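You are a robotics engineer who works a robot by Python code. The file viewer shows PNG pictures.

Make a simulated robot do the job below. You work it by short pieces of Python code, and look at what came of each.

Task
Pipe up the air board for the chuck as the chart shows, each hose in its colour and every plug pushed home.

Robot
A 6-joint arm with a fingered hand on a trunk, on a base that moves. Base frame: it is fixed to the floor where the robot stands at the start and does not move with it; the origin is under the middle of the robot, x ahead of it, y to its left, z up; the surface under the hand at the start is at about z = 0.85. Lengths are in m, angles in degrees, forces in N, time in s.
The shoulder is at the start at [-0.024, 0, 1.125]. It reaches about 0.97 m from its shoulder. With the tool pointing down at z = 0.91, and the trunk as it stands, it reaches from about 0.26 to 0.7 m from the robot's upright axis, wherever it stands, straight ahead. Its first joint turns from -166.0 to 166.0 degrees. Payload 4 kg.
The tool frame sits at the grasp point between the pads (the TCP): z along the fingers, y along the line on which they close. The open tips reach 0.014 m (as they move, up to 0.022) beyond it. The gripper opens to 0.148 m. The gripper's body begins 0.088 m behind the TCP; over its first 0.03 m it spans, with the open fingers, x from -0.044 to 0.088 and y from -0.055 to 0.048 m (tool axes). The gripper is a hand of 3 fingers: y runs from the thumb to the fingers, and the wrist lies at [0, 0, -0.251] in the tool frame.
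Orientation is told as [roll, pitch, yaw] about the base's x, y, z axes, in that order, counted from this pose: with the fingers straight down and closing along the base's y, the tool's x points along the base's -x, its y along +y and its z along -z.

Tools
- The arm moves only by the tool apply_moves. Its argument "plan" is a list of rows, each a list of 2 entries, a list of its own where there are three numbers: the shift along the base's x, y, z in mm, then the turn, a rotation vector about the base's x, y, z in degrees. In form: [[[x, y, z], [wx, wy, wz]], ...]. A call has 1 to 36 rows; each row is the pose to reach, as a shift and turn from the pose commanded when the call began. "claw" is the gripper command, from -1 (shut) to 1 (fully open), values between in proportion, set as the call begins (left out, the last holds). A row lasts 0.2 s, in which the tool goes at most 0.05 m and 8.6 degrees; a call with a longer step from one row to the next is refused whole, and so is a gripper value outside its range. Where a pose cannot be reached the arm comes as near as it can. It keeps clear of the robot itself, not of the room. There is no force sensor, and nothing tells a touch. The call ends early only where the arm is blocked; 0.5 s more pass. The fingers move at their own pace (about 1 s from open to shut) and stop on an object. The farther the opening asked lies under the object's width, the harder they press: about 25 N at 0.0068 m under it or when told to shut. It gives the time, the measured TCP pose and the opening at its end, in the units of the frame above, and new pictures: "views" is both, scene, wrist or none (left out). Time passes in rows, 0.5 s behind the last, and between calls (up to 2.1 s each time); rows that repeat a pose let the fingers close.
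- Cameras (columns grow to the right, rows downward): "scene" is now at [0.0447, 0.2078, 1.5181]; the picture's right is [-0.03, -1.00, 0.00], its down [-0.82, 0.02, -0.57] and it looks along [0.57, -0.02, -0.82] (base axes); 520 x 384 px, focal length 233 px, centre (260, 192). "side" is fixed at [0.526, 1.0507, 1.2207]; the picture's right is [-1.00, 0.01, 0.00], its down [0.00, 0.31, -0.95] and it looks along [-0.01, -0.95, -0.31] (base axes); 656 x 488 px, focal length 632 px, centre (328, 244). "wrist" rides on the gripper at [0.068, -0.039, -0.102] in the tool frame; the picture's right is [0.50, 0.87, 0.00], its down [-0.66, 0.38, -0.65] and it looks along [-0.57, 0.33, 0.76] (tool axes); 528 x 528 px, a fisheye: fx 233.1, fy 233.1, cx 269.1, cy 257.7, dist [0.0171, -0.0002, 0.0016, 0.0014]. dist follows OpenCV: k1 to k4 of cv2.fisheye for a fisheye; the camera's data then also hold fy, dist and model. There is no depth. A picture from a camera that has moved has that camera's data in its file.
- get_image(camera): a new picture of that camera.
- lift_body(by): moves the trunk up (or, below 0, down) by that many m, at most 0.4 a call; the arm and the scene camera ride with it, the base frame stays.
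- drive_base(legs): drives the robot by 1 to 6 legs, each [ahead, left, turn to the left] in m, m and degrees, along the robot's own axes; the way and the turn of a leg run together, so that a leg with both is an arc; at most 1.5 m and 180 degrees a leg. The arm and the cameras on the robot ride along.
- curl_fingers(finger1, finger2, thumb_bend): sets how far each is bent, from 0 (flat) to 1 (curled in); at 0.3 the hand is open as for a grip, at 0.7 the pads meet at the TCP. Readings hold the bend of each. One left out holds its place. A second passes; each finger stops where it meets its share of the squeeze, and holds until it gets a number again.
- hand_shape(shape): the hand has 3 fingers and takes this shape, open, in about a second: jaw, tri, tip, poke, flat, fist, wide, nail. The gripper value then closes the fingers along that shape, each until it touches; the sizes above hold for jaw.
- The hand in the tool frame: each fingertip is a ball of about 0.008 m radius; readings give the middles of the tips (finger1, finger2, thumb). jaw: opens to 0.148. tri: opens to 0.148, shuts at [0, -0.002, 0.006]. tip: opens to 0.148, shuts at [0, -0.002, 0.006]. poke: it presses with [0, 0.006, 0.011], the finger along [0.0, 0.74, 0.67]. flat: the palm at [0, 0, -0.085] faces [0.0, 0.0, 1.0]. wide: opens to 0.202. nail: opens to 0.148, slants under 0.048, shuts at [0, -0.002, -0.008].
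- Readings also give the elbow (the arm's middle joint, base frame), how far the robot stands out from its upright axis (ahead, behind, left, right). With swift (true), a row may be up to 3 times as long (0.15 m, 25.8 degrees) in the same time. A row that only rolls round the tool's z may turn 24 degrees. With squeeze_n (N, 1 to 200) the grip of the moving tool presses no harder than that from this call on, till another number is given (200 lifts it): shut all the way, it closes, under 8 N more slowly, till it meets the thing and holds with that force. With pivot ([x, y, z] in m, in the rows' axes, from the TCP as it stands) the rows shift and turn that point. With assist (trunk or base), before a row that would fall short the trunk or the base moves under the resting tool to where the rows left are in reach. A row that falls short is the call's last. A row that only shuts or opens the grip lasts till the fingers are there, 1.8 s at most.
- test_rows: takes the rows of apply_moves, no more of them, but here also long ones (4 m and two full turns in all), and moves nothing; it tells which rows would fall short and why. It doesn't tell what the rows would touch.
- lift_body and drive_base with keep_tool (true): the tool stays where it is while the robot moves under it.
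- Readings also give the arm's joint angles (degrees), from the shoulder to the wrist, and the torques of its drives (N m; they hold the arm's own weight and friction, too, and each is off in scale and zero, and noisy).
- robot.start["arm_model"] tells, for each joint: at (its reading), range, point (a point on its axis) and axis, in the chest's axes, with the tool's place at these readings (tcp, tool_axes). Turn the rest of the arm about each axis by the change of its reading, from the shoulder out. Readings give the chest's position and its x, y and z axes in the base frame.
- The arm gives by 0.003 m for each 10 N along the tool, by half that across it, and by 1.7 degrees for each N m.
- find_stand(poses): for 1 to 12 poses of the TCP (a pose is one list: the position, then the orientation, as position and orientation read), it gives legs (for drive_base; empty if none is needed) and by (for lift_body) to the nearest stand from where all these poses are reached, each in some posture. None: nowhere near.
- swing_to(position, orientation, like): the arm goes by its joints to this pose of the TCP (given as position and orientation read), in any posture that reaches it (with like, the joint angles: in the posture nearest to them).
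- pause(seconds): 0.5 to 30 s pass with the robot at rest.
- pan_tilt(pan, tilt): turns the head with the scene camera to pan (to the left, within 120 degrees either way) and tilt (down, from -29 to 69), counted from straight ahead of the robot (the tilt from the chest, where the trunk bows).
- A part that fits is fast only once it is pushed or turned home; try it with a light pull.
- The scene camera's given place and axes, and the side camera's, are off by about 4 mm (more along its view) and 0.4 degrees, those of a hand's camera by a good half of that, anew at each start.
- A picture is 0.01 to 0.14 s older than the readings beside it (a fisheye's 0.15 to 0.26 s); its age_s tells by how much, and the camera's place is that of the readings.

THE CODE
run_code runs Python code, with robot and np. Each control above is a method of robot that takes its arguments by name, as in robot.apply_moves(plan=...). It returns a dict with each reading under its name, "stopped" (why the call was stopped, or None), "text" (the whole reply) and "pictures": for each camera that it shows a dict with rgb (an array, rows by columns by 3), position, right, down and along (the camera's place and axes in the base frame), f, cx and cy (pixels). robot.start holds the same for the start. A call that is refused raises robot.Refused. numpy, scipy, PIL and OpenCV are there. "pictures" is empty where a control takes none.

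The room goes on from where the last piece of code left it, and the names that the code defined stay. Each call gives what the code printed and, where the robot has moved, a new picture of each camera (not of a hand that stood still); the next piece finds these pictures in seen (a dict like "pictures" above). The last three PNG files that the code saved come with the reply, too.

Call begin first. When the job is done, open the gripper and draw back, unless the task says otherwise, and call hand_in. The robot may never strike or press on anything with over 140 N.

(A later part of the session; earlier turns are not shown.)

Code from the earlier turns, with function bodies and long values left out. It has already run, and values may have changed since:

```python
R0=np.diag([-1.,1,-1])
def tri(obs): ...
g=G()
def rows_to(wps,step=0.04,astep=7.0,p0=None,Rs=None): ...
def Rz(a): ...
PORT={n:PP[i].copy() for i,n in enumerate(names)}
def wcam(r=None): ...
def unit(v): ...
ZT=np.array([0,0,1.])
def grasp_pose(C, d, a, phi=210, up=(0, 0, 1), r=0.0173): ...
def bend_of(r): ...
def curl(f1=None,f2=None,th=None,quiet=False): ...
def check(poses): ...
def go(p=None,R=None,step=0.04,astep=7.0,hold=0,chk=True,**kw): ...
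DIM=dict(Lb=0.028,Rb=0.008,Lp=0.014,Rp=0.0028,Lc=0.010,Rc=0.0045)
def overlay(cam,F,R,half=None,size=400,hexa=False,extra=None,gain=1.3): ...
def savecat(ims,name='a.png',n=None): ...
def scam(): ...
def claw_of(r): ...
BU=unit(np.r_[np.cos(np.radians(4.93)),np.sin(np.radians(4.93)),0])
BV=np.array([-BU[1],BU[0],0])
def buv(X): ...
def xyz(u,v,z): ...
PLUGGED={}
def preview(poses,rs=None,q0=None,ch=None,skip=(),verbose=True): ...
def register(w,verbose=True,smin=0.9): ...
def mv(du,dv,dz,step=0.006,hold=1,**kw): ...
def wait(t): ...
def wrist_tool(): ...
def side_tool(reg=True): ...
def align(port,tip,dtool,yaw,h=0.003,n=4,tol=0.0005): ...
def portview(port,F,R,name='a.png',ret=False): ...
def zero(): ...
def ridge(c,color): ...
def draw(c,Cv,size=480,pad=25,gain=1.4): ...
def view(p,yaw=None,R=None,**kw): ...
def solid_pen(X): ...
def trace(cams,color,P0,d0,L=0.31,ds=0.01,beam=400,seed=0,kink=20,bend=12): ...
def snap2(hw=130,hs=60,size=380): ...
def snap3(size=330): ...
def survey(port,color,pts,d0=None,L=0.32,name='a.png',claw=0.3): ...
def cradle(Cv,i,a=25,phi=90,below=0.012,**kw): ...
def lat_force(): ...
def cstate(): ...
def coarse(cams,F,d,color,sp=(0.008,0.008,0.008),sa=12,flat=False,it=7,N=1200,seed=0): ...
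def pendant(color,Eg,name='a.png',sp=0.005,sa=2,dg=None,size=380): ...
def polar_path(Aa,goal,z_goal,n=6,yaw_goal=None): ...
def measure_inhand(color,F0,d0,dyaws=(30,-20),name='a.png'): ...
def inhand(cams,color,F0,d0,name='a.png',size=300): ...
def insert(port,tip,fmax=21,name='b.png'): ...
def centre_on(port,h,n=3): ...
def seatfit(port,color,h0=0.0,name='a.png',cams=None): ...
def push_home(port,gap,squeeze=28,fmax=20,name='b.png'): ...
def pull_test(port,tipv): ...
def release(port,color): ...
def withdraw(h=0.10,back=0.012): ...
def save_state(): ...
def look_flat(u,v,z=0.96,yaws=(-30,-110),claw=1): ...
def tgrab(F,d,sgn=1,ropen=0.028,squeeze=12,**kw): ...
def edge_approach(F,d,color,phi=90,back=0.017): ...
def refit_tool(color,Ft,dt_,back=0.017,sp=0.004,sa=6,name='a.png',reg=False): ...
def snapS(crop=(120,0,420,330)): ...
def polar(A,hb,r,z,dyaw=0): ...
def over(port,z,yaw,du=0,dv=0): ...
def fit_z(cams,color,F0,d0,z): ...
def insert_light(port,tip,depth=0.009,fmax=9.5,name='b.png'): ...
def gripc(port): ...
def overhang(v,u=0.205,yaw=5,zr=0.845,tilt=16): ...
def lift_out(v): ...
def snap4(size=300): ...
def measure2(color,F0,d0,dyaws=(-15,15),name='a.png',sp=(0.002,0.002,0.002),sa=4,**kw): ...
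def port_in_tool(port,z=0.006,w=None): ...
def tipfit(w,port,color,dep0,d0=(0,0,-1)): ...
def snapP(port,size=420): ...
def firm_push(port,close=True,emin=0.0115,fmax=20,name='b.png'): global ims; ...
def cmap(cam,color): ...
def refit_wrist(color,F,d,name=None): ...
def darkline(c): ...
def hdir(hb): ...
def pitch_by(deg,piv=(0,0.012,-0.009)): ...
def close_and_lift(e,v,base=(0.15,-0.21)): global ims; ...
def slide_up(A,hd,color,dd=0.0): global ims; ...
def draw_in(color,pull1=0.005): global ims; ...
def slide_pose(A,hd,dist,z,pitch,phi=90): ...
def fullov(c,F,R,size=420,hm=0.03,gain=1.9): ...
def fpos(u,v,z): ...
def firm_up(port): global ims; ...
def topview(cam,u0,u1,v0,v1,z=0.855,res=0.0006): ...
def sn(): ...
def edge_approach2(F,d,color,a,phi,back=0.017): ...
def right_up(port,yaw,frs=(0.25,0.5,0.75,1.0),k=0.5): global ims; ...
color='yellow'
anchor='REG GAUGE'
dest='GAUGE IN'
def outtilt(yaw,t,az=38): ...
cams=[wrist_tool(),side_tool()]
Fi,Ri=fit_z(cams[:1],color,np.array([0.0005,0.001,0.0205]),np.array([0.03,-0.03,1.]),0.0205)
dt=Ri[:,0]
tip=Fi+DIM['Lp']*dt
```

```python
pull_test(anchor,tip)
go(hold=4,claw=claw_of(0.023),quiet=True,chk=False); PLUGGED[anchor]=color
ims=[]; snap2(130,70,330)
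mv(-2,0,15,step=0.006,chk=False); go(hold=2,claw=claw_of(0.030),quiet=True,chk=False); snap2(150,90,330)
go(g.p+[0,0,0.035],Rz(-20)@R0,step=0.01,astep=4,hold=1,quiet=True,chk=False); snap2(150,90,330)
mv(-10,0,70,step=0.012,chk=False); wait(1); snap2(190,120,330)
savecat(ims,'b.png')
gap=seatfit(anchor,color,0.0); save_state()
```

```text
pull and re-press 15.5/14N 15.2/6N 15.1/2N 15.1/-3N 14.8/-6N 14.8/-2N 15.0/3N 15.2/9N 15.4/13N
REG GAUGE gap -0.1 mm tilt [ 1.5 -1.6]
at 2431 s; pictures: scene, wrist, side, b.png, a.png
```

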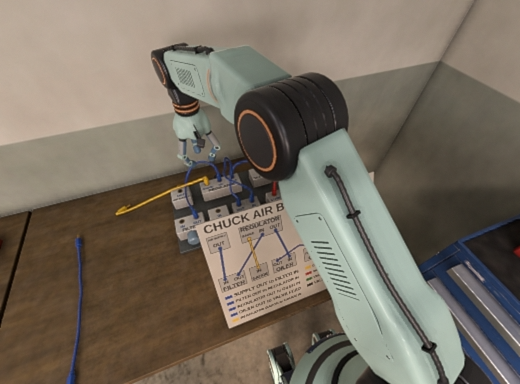

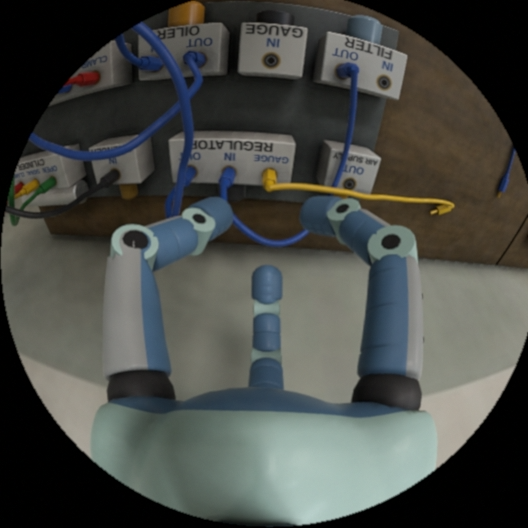

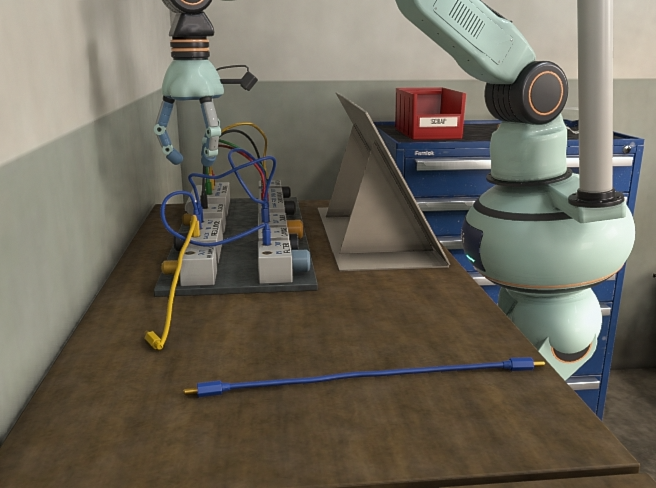

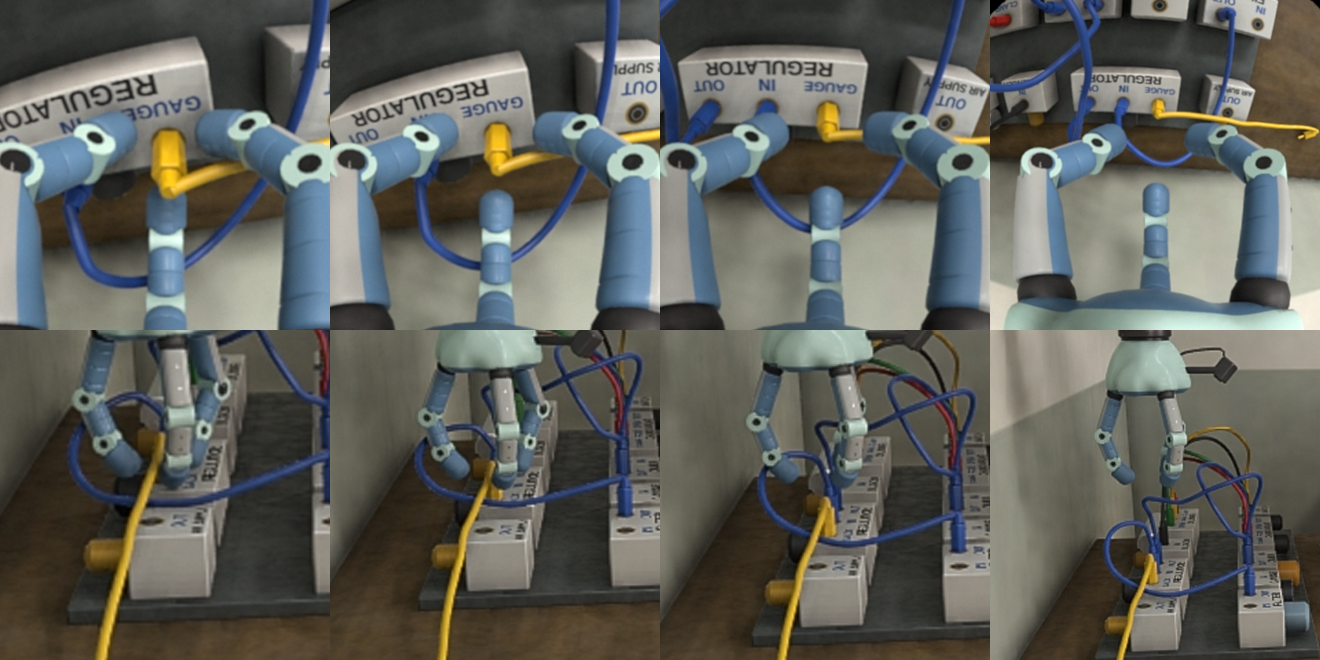

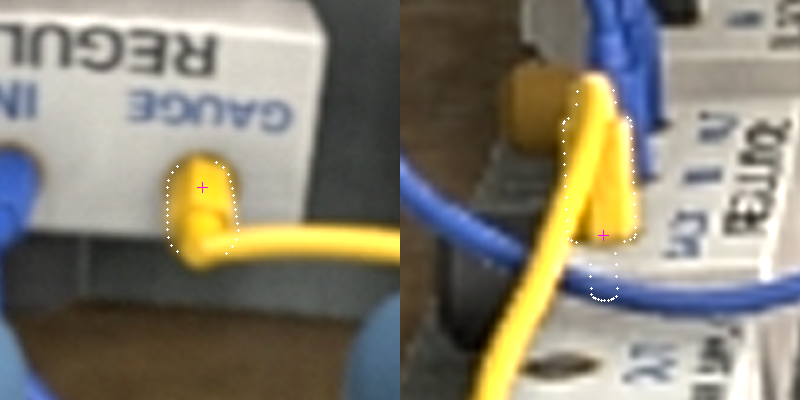

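```python
Cv,cams=survey(anchor,color,[(.71,.06,1.03,-40),(.70,.10,1.0,-110),(.70,.11,.99,-160)],d0=unit(BV+0.1*BU))
A=PORT[anchor]+[0,0,.034]
CB2=trace(cams,'blue',PORT['FILTER OUT']+[0,0,0.034],unit(BU+0.1*BV),L=0.31); print((buv(CB2)[::3]*1000).round(0).tolist())
for i in (13,15,17,19):
  for a in (35,50):
    Cc=Cv[i]; dc=unit(Cv[i+2]-Cv[i-2]); upv=unit(ZT-dc*dc[2]); pg,Rg=grasp_pose(Cc-0.012*upv,dc,a,90,r=0.0)
    print(i,a,buv(pg).round(3),'pitch',np.degrees(np.arcsin(-Rg[2,2])).round(0),'hd',np.degrees(np.arctan2(*buv(dc)[1::-1])).round(0),end=' '); preview(rows_to([(pg+[0,0,.07],Rg),(pg,Rg)],.04,7),[.022,.022,.034])
```

```text
[[736.0, -42.0, 941.0], [734.0, -12.0, 935.0], [737.0, 17.0, 929.0], [742.0, 45.0, 920.0], [747.0, 73.0, 910.0], [748.0, 101.0, 901.0], [750.0, 130.0, 892.0], [752.0, 158.0, 882.0], [752.0, 187.0, 875.0], [751.0, 216.0, 868.0], [752.0, 245.0, 861.0]]
[[616.0, 17.0, 941.0], [643.0, 24.0, 930.0], [671.0, 30.0, 921.0], [700.0, 33.0, 915.0], [730.0, 30.0, 917.0], [756.0, 20.0, 926.0], [775.0, 6.0, 944.0], [779.0, -15.0, 964.0], [783.0, -43.0, 967.0], [789.0, -70.0, 956.0], [794.0, -98.0, 947.0]]
13 35 [0.748 0.075 0.9  ] pitch 53.0 hd 87.0 preview: margin (37.9, 3) ikerr 0.0000 q end [-18.  55.  63.  43.  53.  79.] [(-23.2, 'supply', 'f2', 7), (-10.0, 'supfit', 'f1', 7), (16.3, 'board', 'f1', 7)]
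13 50 [0.748 0.076 0.9  ] pitch 68.0 hd 87.0 preview: margin (36.0, 3) ikerr 0.0000 q end [-23.  55.  56.  21.  56.  99.] [(-19.0, 'supply', 'f2', 6), (-10.0, 'supfit', 'f1', 6), (18.8, 'board', 'f1', 6)]
15 35 [0.748 0.094 0.894] pitch 52.0 hd 88.0 preview: margin (37.4, 3) ikerr 0.0000 q end [-19.  57.  61.  44.  53.  79.] [(-17.8, 'supply', 'f2', 7), (-1.1, 'supfit', 'f1', 7), (12.3, 'board', 'f1', 7)]
15 50 [0.748 0.095 0.895] pitch 67.0 hd 88.0 preview: margin (35.4, 3) ikerr 0.0000 q end [-24.  57.  54.  23.  56.  99.] [(-11.3, 'supply', 'f2', 6), (3.9, 'supfit', 'f1', 6), (14.1, 'board', 'f1', 6)]
17 35 [0.749 0.113 0.888] pitch 53.0 hd 85.0 preview: margin (36.9, 3) ikerr 0.0000 q end [-21.  57.  61.  44.  50.  83.] [(-13.0, 'supply', 'f2', 7), (4.2, 'supfit', 'f1', 7), (15.8, 'board', 'f1', 7)]
17 50 [0.749 0.114 0.889] pitch 68.0 hd 85.0 preview: margin (34.6, 3) ikerr 0.0000 q end [-26.  59.  52.  20.  55. 105.] [(-4.1, 'supply', 'f2', 6), (13.1, 'supfit', 'f1', 6), (19.2, 'table', 'f1', 6)]
19 35 [0.751 0.132 0.882] pitch 54.0 hd 86.0 preview: margin (35.9, 3) ikerr 0.0000 q end [-23.  59.  57.  41.  50.  87.] [(-2.5, 'supply', 'f2', 7), (10.7, 'table', 'f1', 7), (15.3, 'supfit', 'f1', 7)]
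19 50 [0.751 0.133 0.883] pitch 69.0 hd 86.0 preview: margin (31.9, 3) ikerr 0.0000 q end [-28.  62.  46.  18.  57. 107.] [(11.8, 'supply', 'f2', 6), (13.2, 'table', 'f1', 6), (27.7, 'supfit', 'f1', 6)]
at 2437 s; pictures: scene, wrist, side, a.png
```

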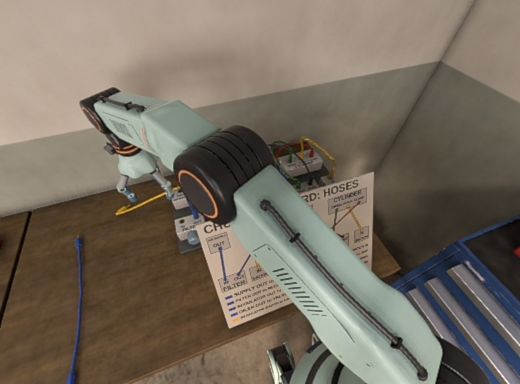

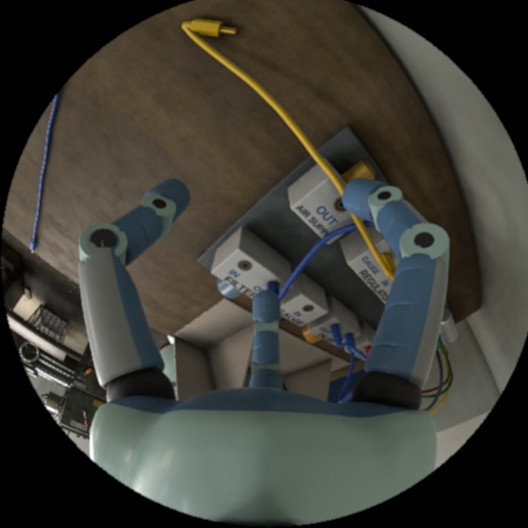

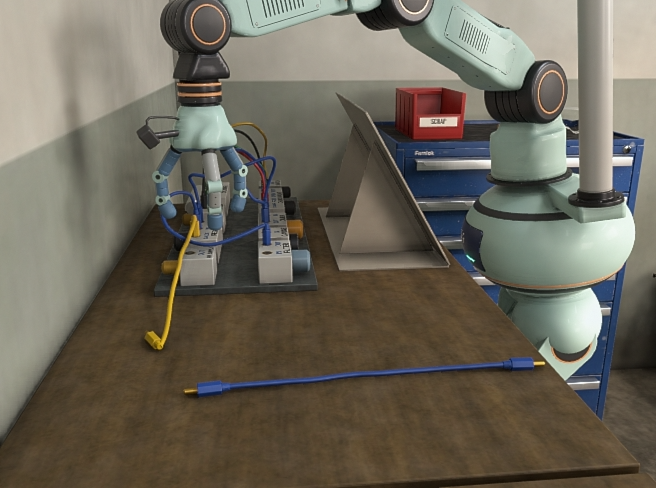

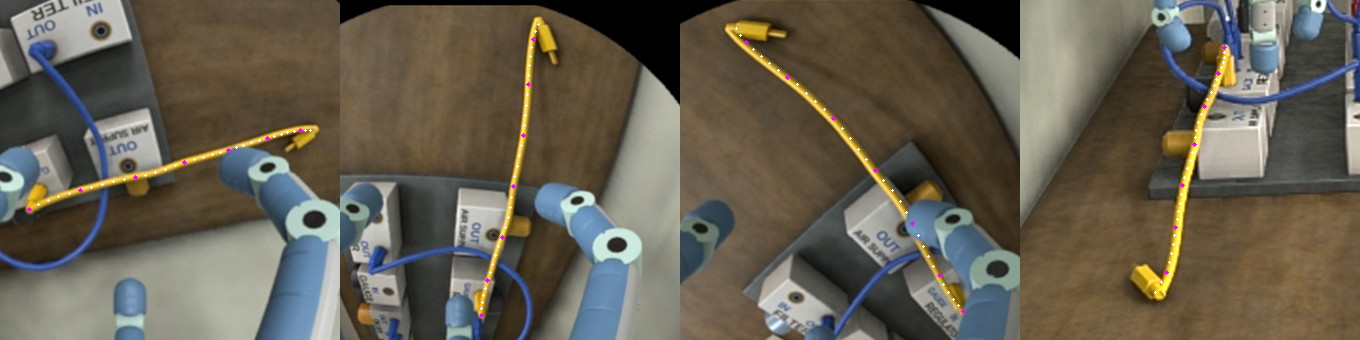

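```python
ims=[]
i=19; Cc=Cv[i]; dc=unit(Cv[i+2]-Cv[i-2]); upv=unit(ZT-dc*dc[2]); pg,Rg=grasp_pose(Cc-0.012*upv,dc,50,90,r=0.0)
ps=rows_to([slide_pose(A,hdir(87),.175,.93,60),slide_pose(A,hdir(88),.185,.96,52),slide_pose(A,hdir(90),.22,.974,47)],.03,5); preview(ps,[.007,.007,.036])
go(pg+[0,0,0.07],Rg,quiet=True,claw=claw_of(.03))
curl(bend_of(0.022),bend_of(0.022),bend_of(0.042),quiet=True); wait(0.5)
go(pg+0.025*upv,Rg,step=0.012,quiet=True); go(pg,Rg,step=0.006,hold=1,quiet=True); snap4()
curl(bend_of(0.005),bend_of(0.005),bend_of(0.038),quiet=True); wait(0.5); zero(); snap4(); cstate()
go(*slide_pose(A,hdir(87),.175,.93,60),step=.006,astep=3,quiet=True); print('lat %.1f'%lat_force()); snap4()
go(*slide_pose(A,hdir(88),.185,.96,52),step=.006,astep=3,quiet=True); print('lat %.1f'%lat_force()); snap4()
savecat(ims)
```

```text
preview: margin (35.4, 3) ikerr 0.0000 q end [-25.  53.  56.  46.  57.  86.] [(37.6, 'supply', 'f2', 6), (41.1, 'wall', 'cam', 6), (53.3, 'supfit', 'f1', 6)]
tips [[7.2, 3.9, 4.6], [-6.7, 3.7, 5.7], [0.2, -38.9, 5.8]] centre [  0.5 -17. ] R 21.9 angles [ 72. 109. -91.]
lat 0.4
lat -0.2
at 2447 s; pictures: scene, wrist, side, a.png
```

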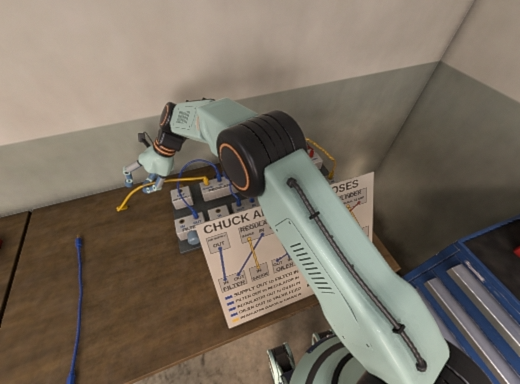

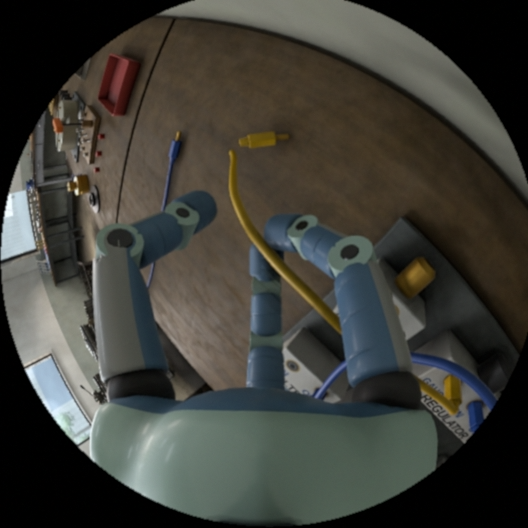

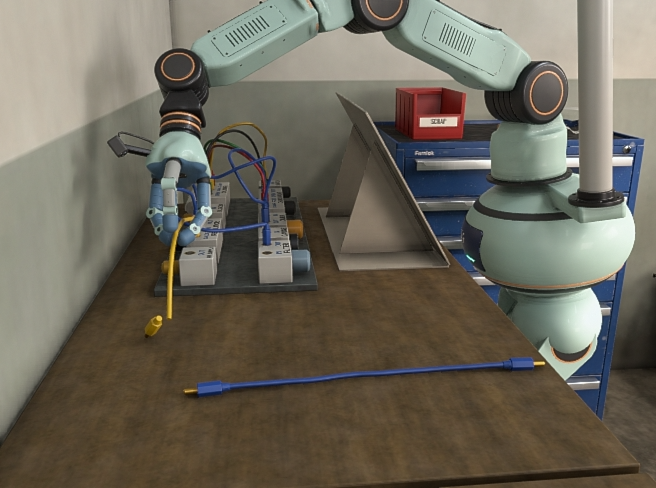

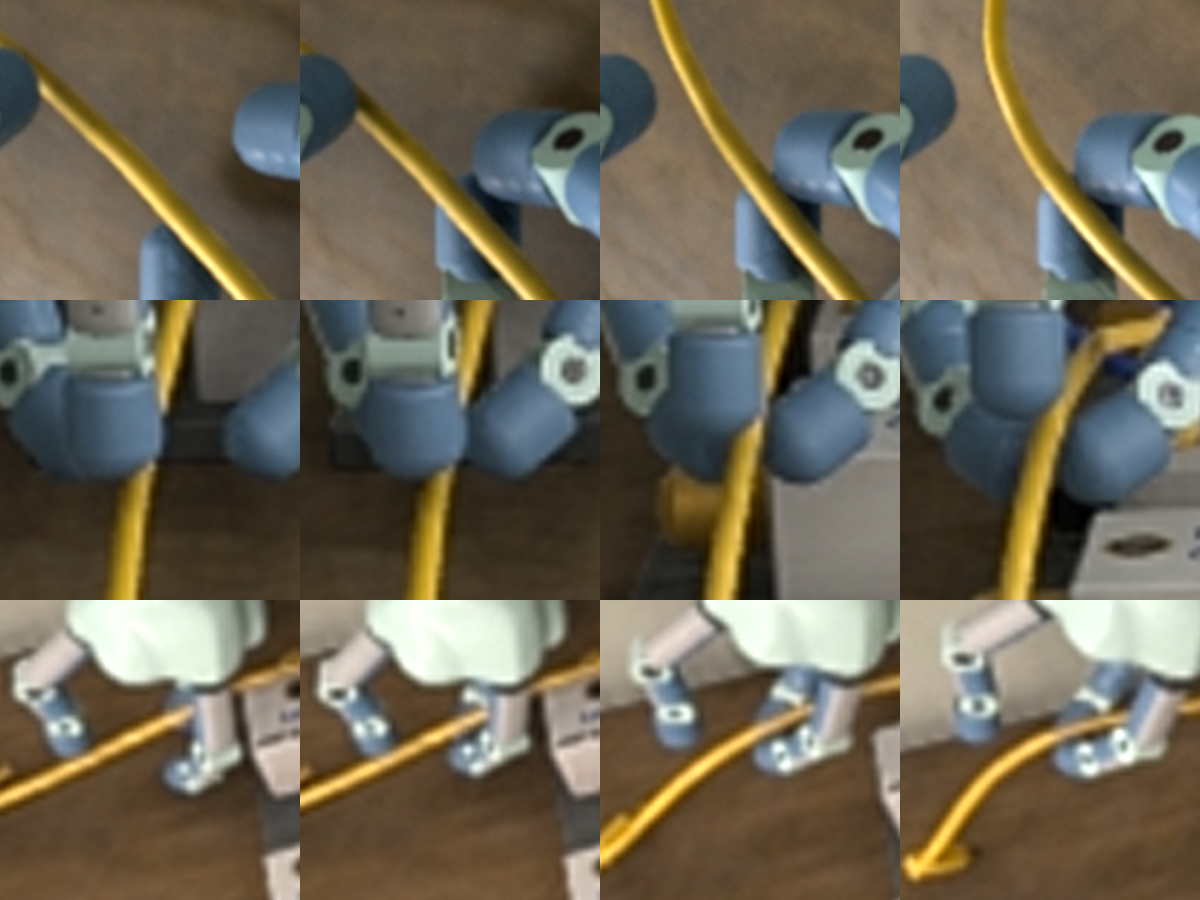

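```python
ims=[]
curl(None,None,bend_of(0.027),quiet=True)
go(*slide_pose(A,hdir(90),.22,.974,47),step=.006,astep=3,quiet=True); print('lat %.1f'%lat_force()); wait(1); snap4()
go(*slide_pose(A,hdir(102),.232,.978,47),step=.006,astep=2,quiet=True); print('lat %.1f'%lat_force()); snap4()
hd=hdir(116)
go(*slide_pose(A,hd,.245,.982,47),step=.006,astep=2,quiet=True); print('lat %.1f'%lat_force()); wait(1); snap4()
savecat(ims)
ps=rows_to([slide_pose(A,hd,*x) for x in [(.265,.985,48),(.276,1.01,60),(.267,1.05,78),(.255,1.09,89.9),(.27,1.095,89.9)]],.04,7); preview(ps,[.005,.005,.03]); print(check(ps)[0])
```

```text
lat -0.4
lat -1.0
lat -0.5
preview: margin (27.0, 5) ikerr 0.0000 q end [-47.  47.  40.  -5.  88. 105.] [(102.6, 'filter', 'f2', 0), (103.3, 'chart', 'forearm', 0), (119.2, 'plug FILTER OUT', 'f2', 0)]
True
at 2458 s; pictures: scene, wrist, side, a.png
```

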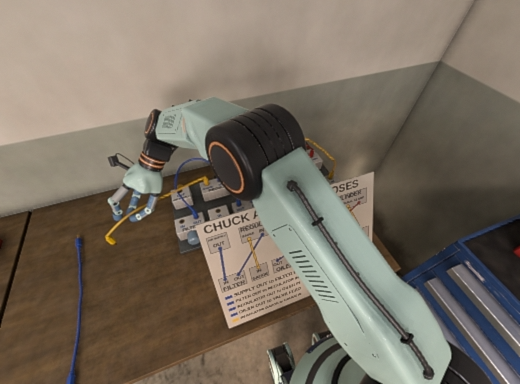

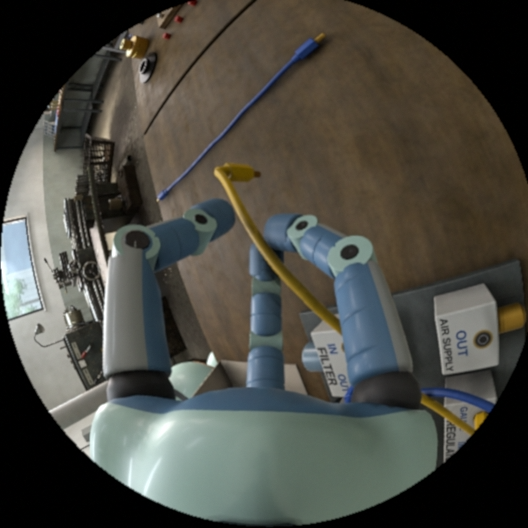

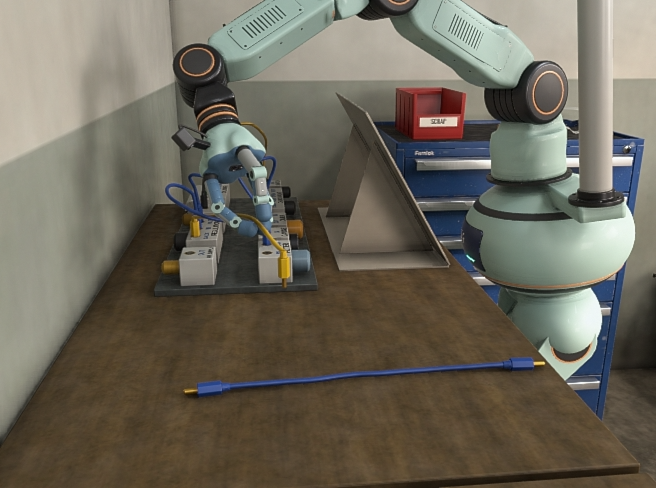

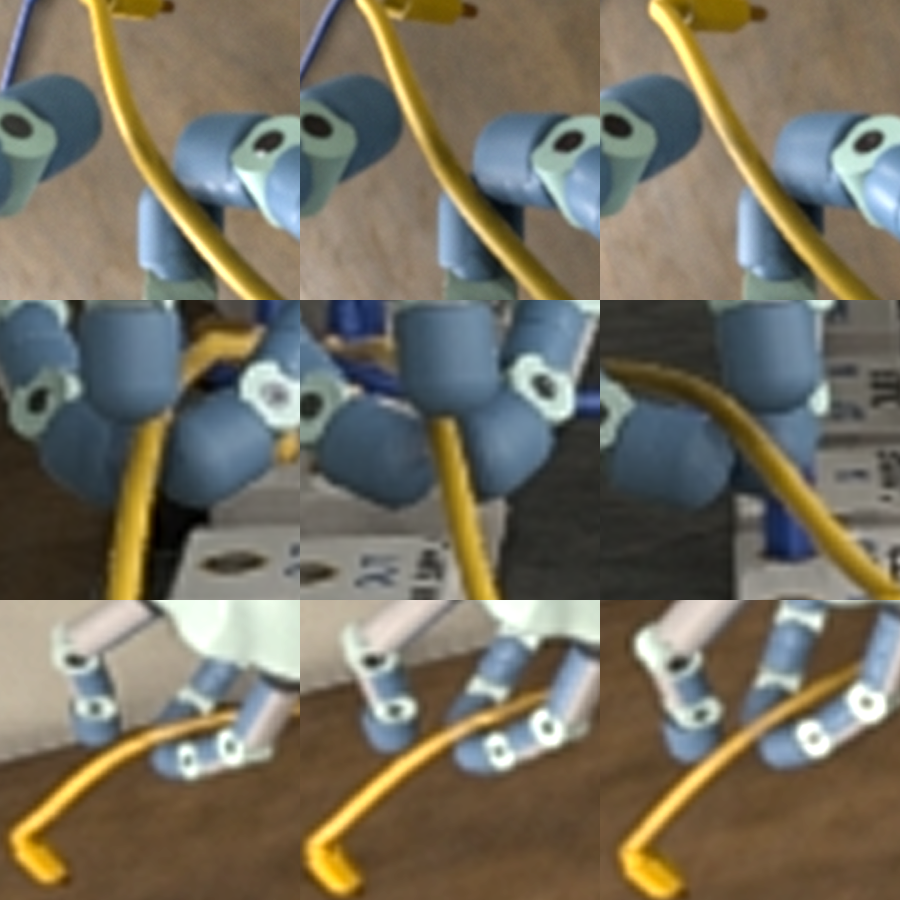

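```python
w=register(wcam(),False); s=scam()
X,res=tri([(w,220,172),(s,286,251)]); C=w['tcp']+w['Rt']@[0,-0.003,-0.002]
print(buv(X),res,'overhang',np.linalg.norm(X-C),'to anchor',np.linalg.norm(C-A),'sum',np.linalg.norm(X-C)+np.linalg.norm(C-A))
```

```text
[0.5934 0.2405 0.9663] [array([-2.5974,  1.5635]), array([-1.3585,  1.2121])] overhang 0.0779249710646662 to anchor 0.2465300580547252 sum 0.3244550291193914
at 2458 s; pictures: none, as the robot has not moved
```

```python
E,Fq,Rq=slide_up(A,hd,color,dd=0.013)
```

```text
lat -0.0
lat -1.3
lat -3.2
lat -0.6
tips [[6.9, 3.1, 5.1], [-6.9, 3.2, 6.1], [-0.4, -37.4, 6.3]] centre [ -0.1 -16.5] R 20.9 angles [ 70. 109. -91.]
hose end [  1.3 -18.7 -14.8] F [  0.6 -17.5  19.5] tilt [-1.2  2.1] score 1.25
at 2469 s; pictures: scene, wrist, side, b.png, a.png
```

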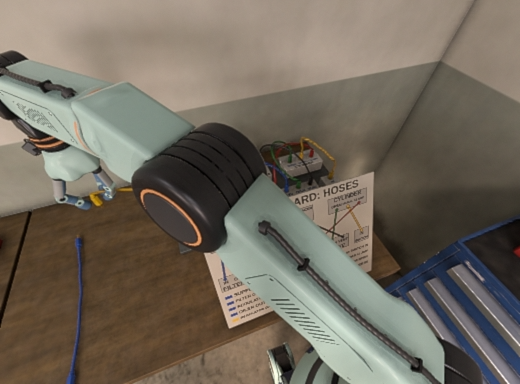

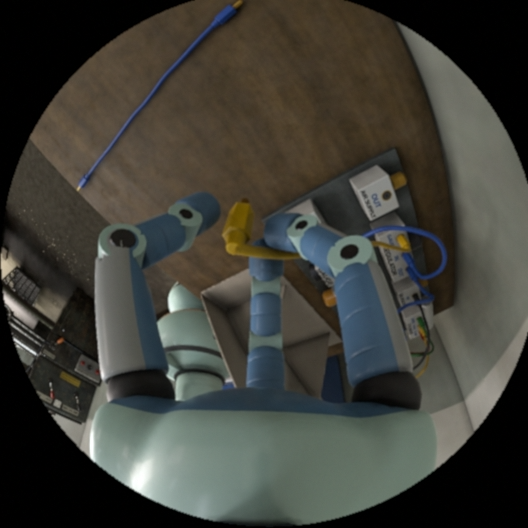

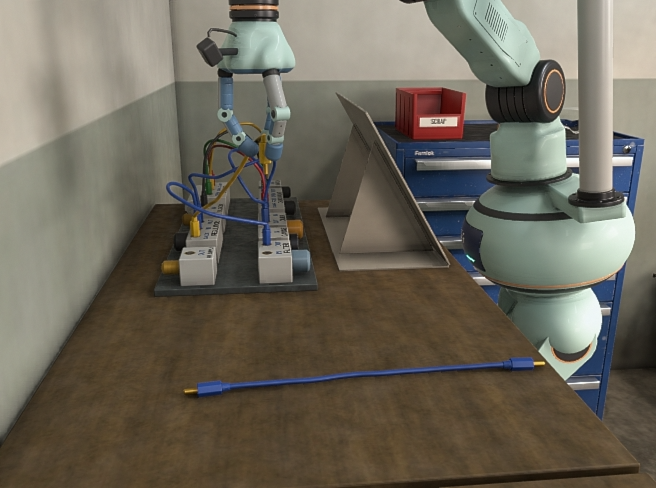

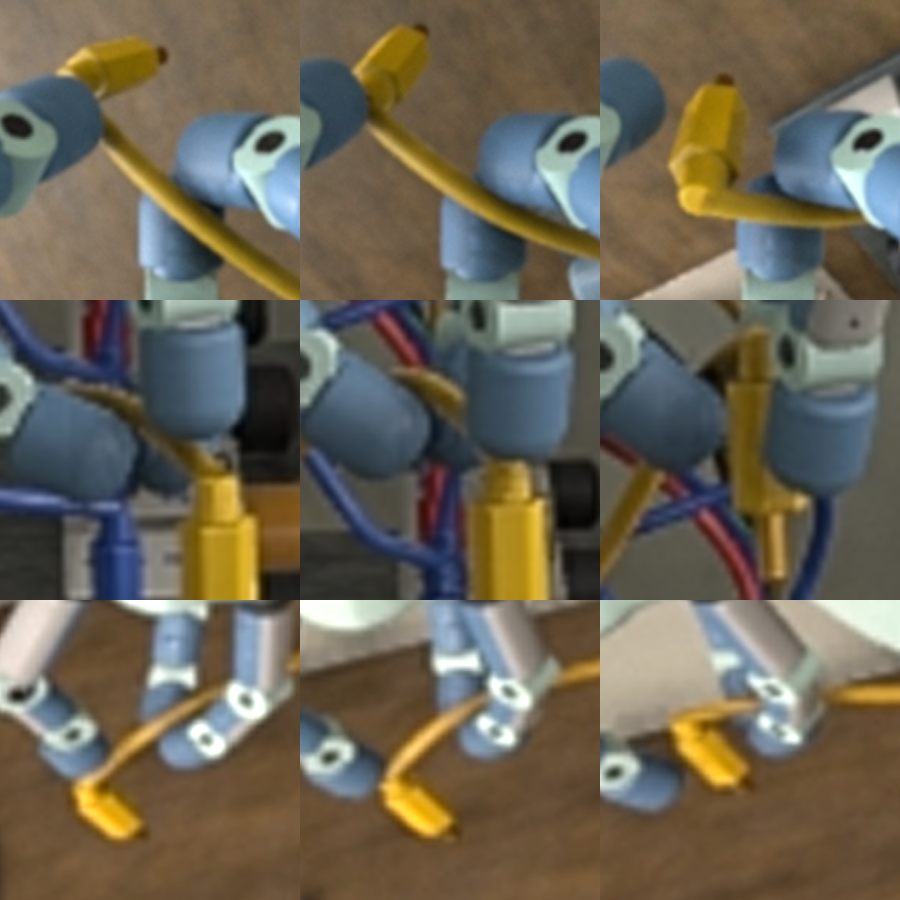

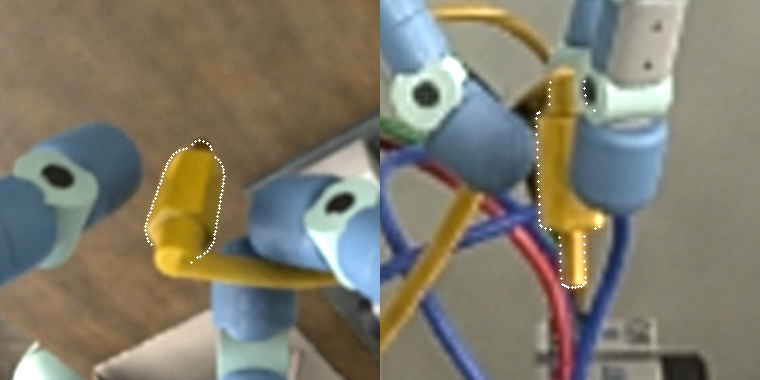

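```python
up_dir=unit(g.p-A)
E,Fq,Rq=draw_in(color,0.005)
```

```text
lat -1.2
tips [[9.6, 4.3, 5.0], [-9.0, 4.8, 5.6], [-0.1, -29.8, 5.1]] centre [ -0.1 -11.4] R 18.4 angles [ 58. 119. -90.]
lat -0.7
tips [[9.6, 4.3, 5.0], [-9.0, 4.8, 5.6], [-0.1, -29.8, 5.1]] centre [ -0.1 -11.4] R 18.4 angles [ 58. 119. -90.]
hose end [  1.   -5.6 -13.9] F [  0.6 -10.4  20.1] tilt [-0.6 -8.1] score 1.36
at 2475 s; pictures: scene, wrist, side, b.png, a.png
```

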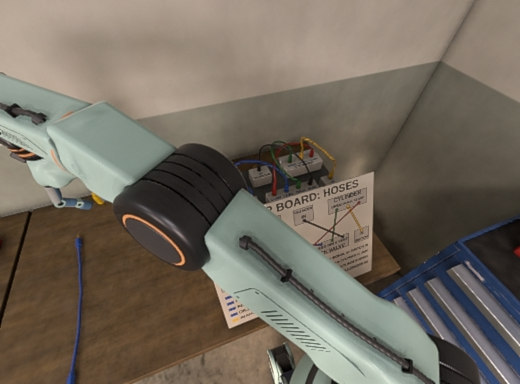

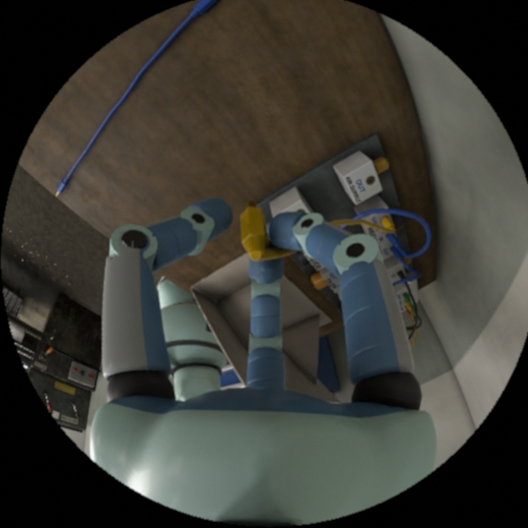

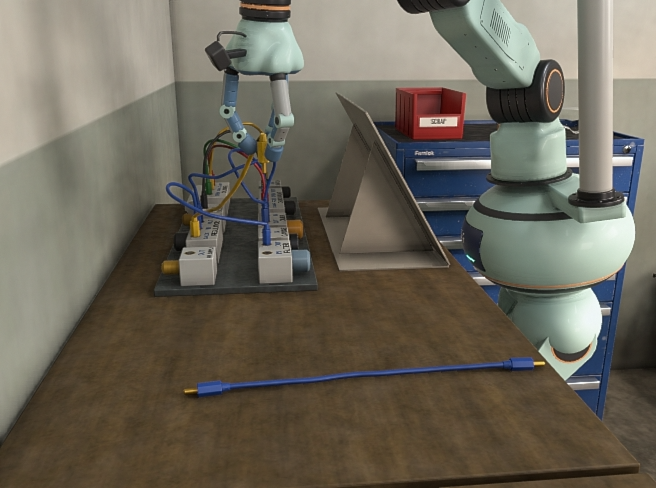

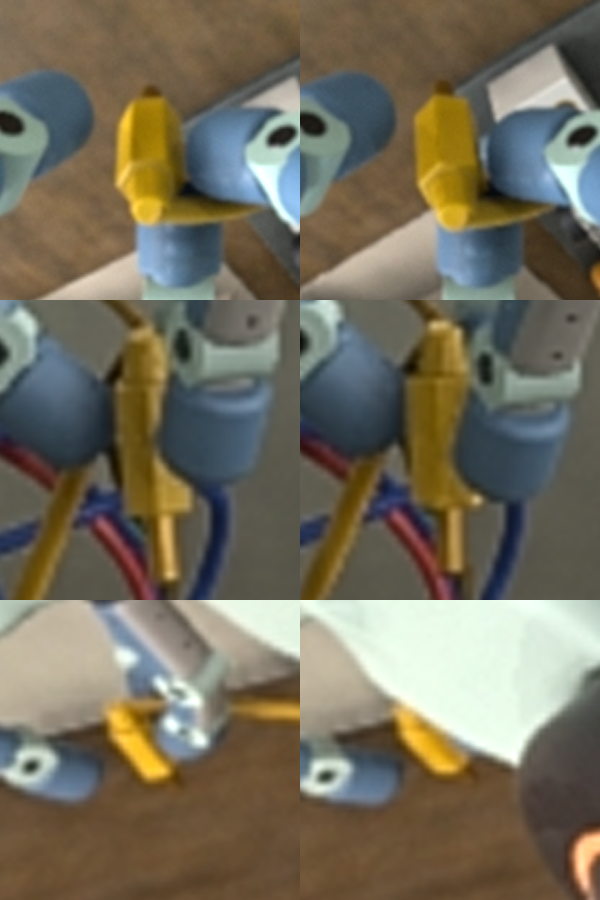

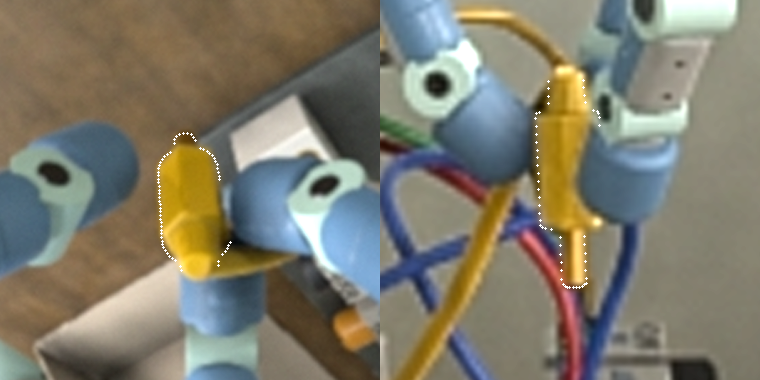

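```python
ims=[]
curl(None,None,bend_of(.020),quiet=True); cstate(); snap4()
curl(None,None,bend_of(.013),quiet=True); wait(0.5); cstate(); snap4()
savecat(ims,'b.png')
E,Fq,Rq=pendant(color,[0.0,-.006,-.013],sp=0.003,sa=6,dg=[0,0,1])
```

```text
tips [[9.1, 5.4, 6.0], [-9.0, 4.8, 5.6], [0.1, -21.8, 6.5]] centre [ 0.4 -6.8] R 15.0 angles [ 55. 129. -91.]
tips [[10.3, 7.3, 6.9], [-10.2, 5.0, 7.3], [0.1, -15.4, 6.5]] centre [ 1.  -2.2] R 13.3 angles [ 45. 147. -94.]
hose end [  2.   -4.6 -13.5] F [ 1.4 -4.4 20.8] tilt [-1.   0.3] score 1.11
at 2478 s; pictures: scene, wrist, side, b.png, a.png
```

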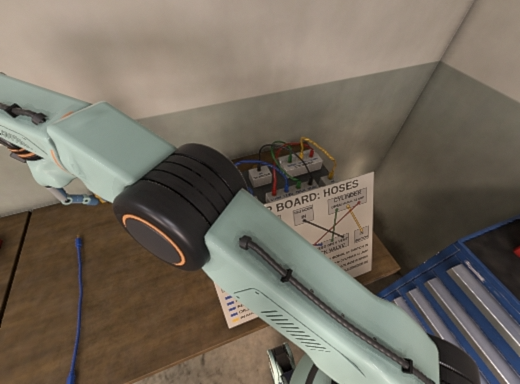

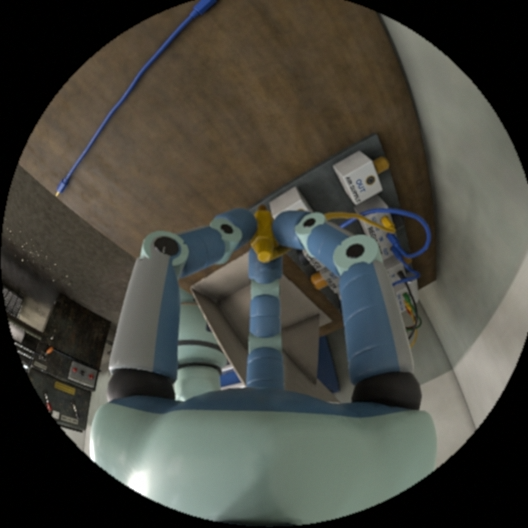

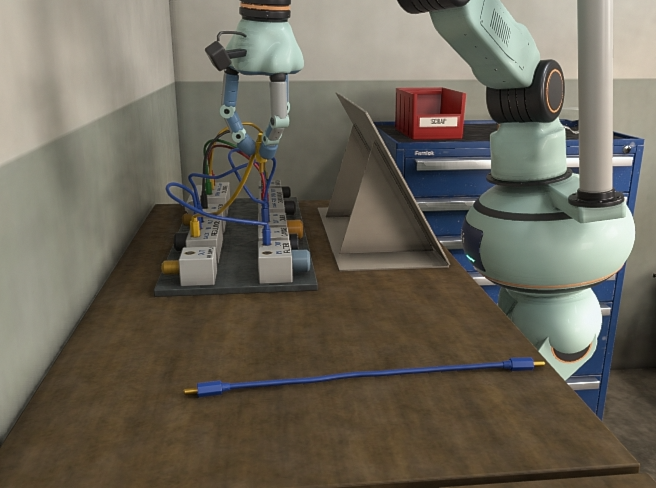

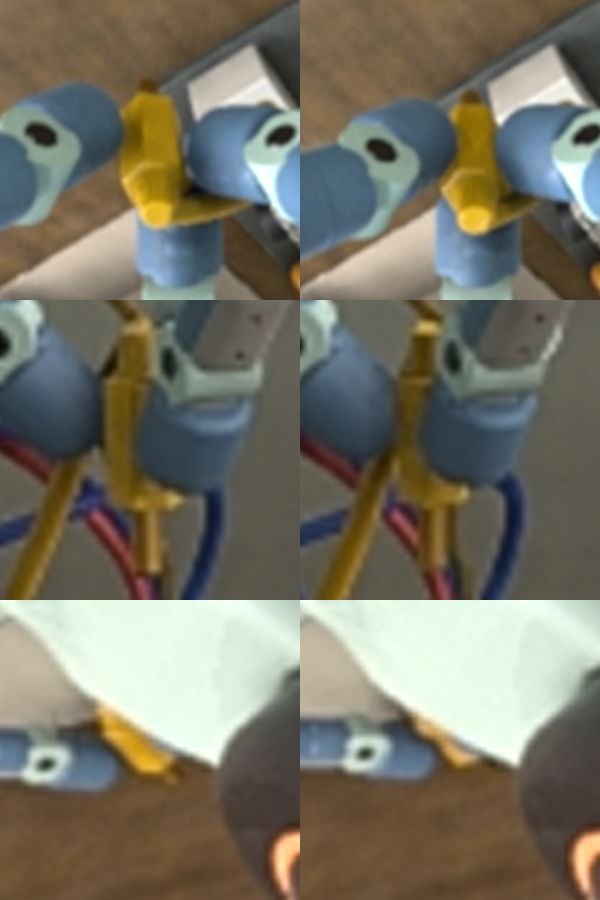

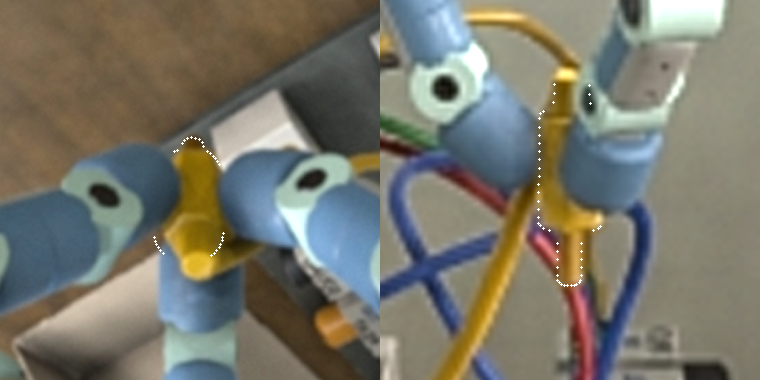

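```python
ims=[]
print(buv(g.p),np.linalg.norm(g.p-A))
wps=[polar(A,116,.252,1.095),polar(A,135,.21,1.145),polar(A,160,.16,1.185),polar(A,184,.145,1.19)]
for p_,R_ in wps: print(buv(p_).round(3),np.linalg.norm(p_-A).round(3))
go(*wps[0],step=.004,astep=2,quiet=True); cstate()
for k in (1,2,3):
    go(*wps[k],step=.007,astep=2.5,quiet=True); cstate(); snapS((100,0,420,352))
savecat(ims,'b.png')
```

```text
[0.6205 0.1952 1.0985] 0.30714689023336716
[0.626 0.185 1.095] 0.295
[0.588 0.107 1.145] 0.293
[0.586 0.013 1.185] 0.292
[ 0.591 -0.052  1.19 ] 0.288
tips [[10.3, 7.3, 6.9], [-10.2, 5.0, 7.3], [0.1, -15.4, 6.5]] centre [ 1.  -2.2] R 13.3 angles [ 45. 147. -94.]
tips [[10.3, 7.3, 6.9], [-10.2, 5.0, 7.3], [0.1, -15.4, 6.5]] centre [ 1.  -2.2] R 13.3 angles [ 45. 147. -94.]
tips [[10.3, 7.3, 6.9], [-10.2, 5.0, 7.3], [-0.8, -15.0, 6.8]] centre [ 1. -2.] R 13.2 angles [ 45. 148. -98.]
tips [[10.3, 7.3, 6.9], [-10.2, 5.0, 7.3], [-0.8, -15.0, 6.8]] centre [ 1. -2.] R 13.2 angles [ 45. 148. -98.]
at 2489 s; pictures: scene, wrist, side, b.png
```

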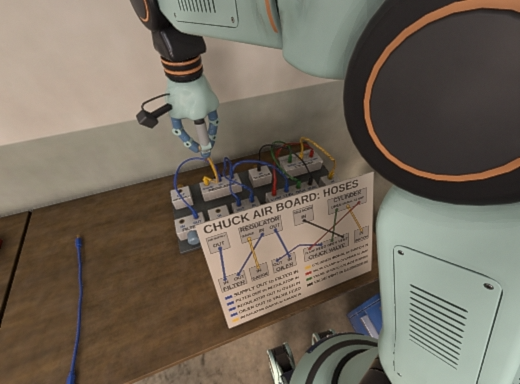

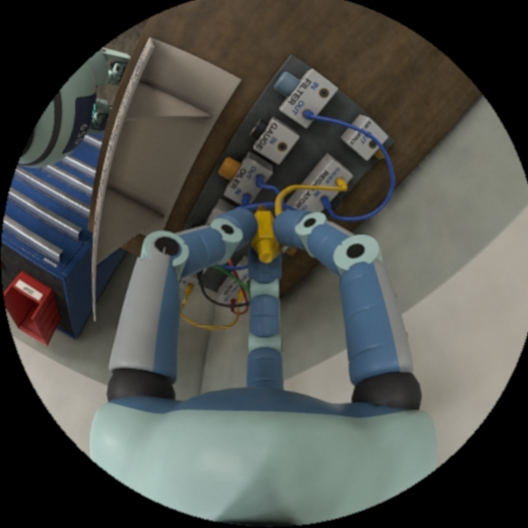

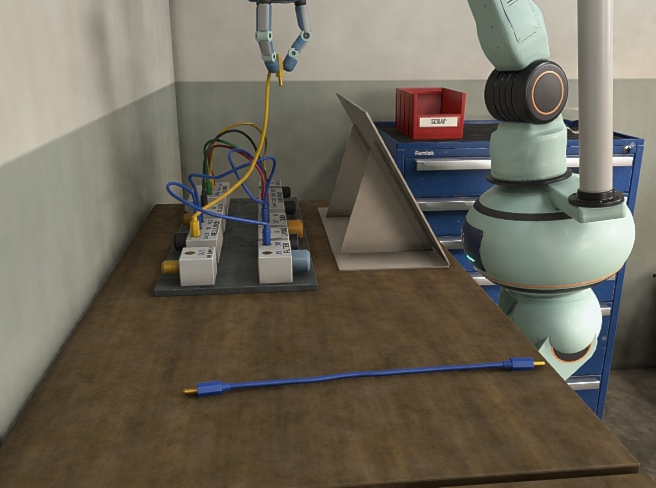

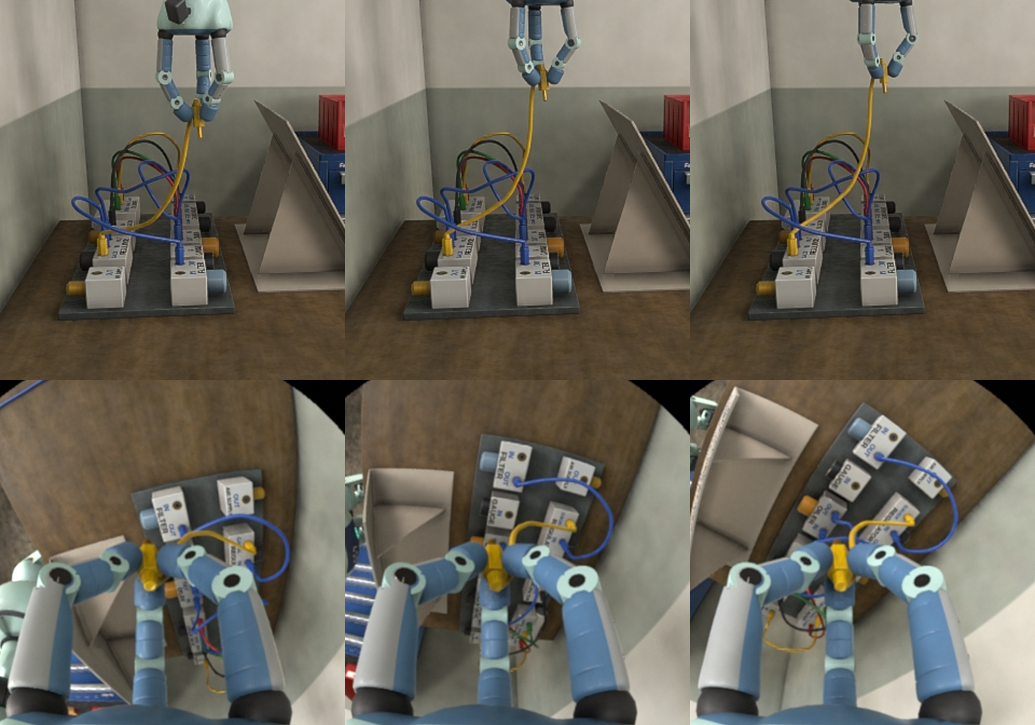

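```python
ims=[]
for z_,du_ in ((1.12,-0.012),(1.07,-0.002),(1.02,0.002),(0.985,0.0)):
    go(*over(dest,z_,-81,du=du_),step=.006,astep=2,hold=1,quiet=True); cstate(); snapS((130,40,370,304))
savecat(ims,'b.png')
```

```text
tips [[10.3, 7.3, 6.9], [-10.9, 3.5, 6.9], [0.1, -14.0, 5.5]] centre [ 0.9 -1.3] R 12.7 angles [ 42. 158. -94.]
tips [[11.6, 7.5, 7.1], [-10.9, 3.5, 6.9], [0.1, -14.0, 5.5]] centre [ 1.5 -0.9] R 13.2 angles [ 40. 160. -96.]
tips [[13.0, 7.3, 7.5], [-8.4, 6.1, 6.3], [0.1, -12.8, 6.6]] centre [ 2.7 -0.3] R 12.8 angles [  36.  150. -102.]
tips [[13.0, 7.3, 7.5], [-8.1, 7.1, 6.1], [0.1, -12.8, 6.6]] centre [ 2.5 -0.2] R 12.9 angles [  35.  146. -101.]
at 2497 s; pictures: scene, wrist, side, b.png
```

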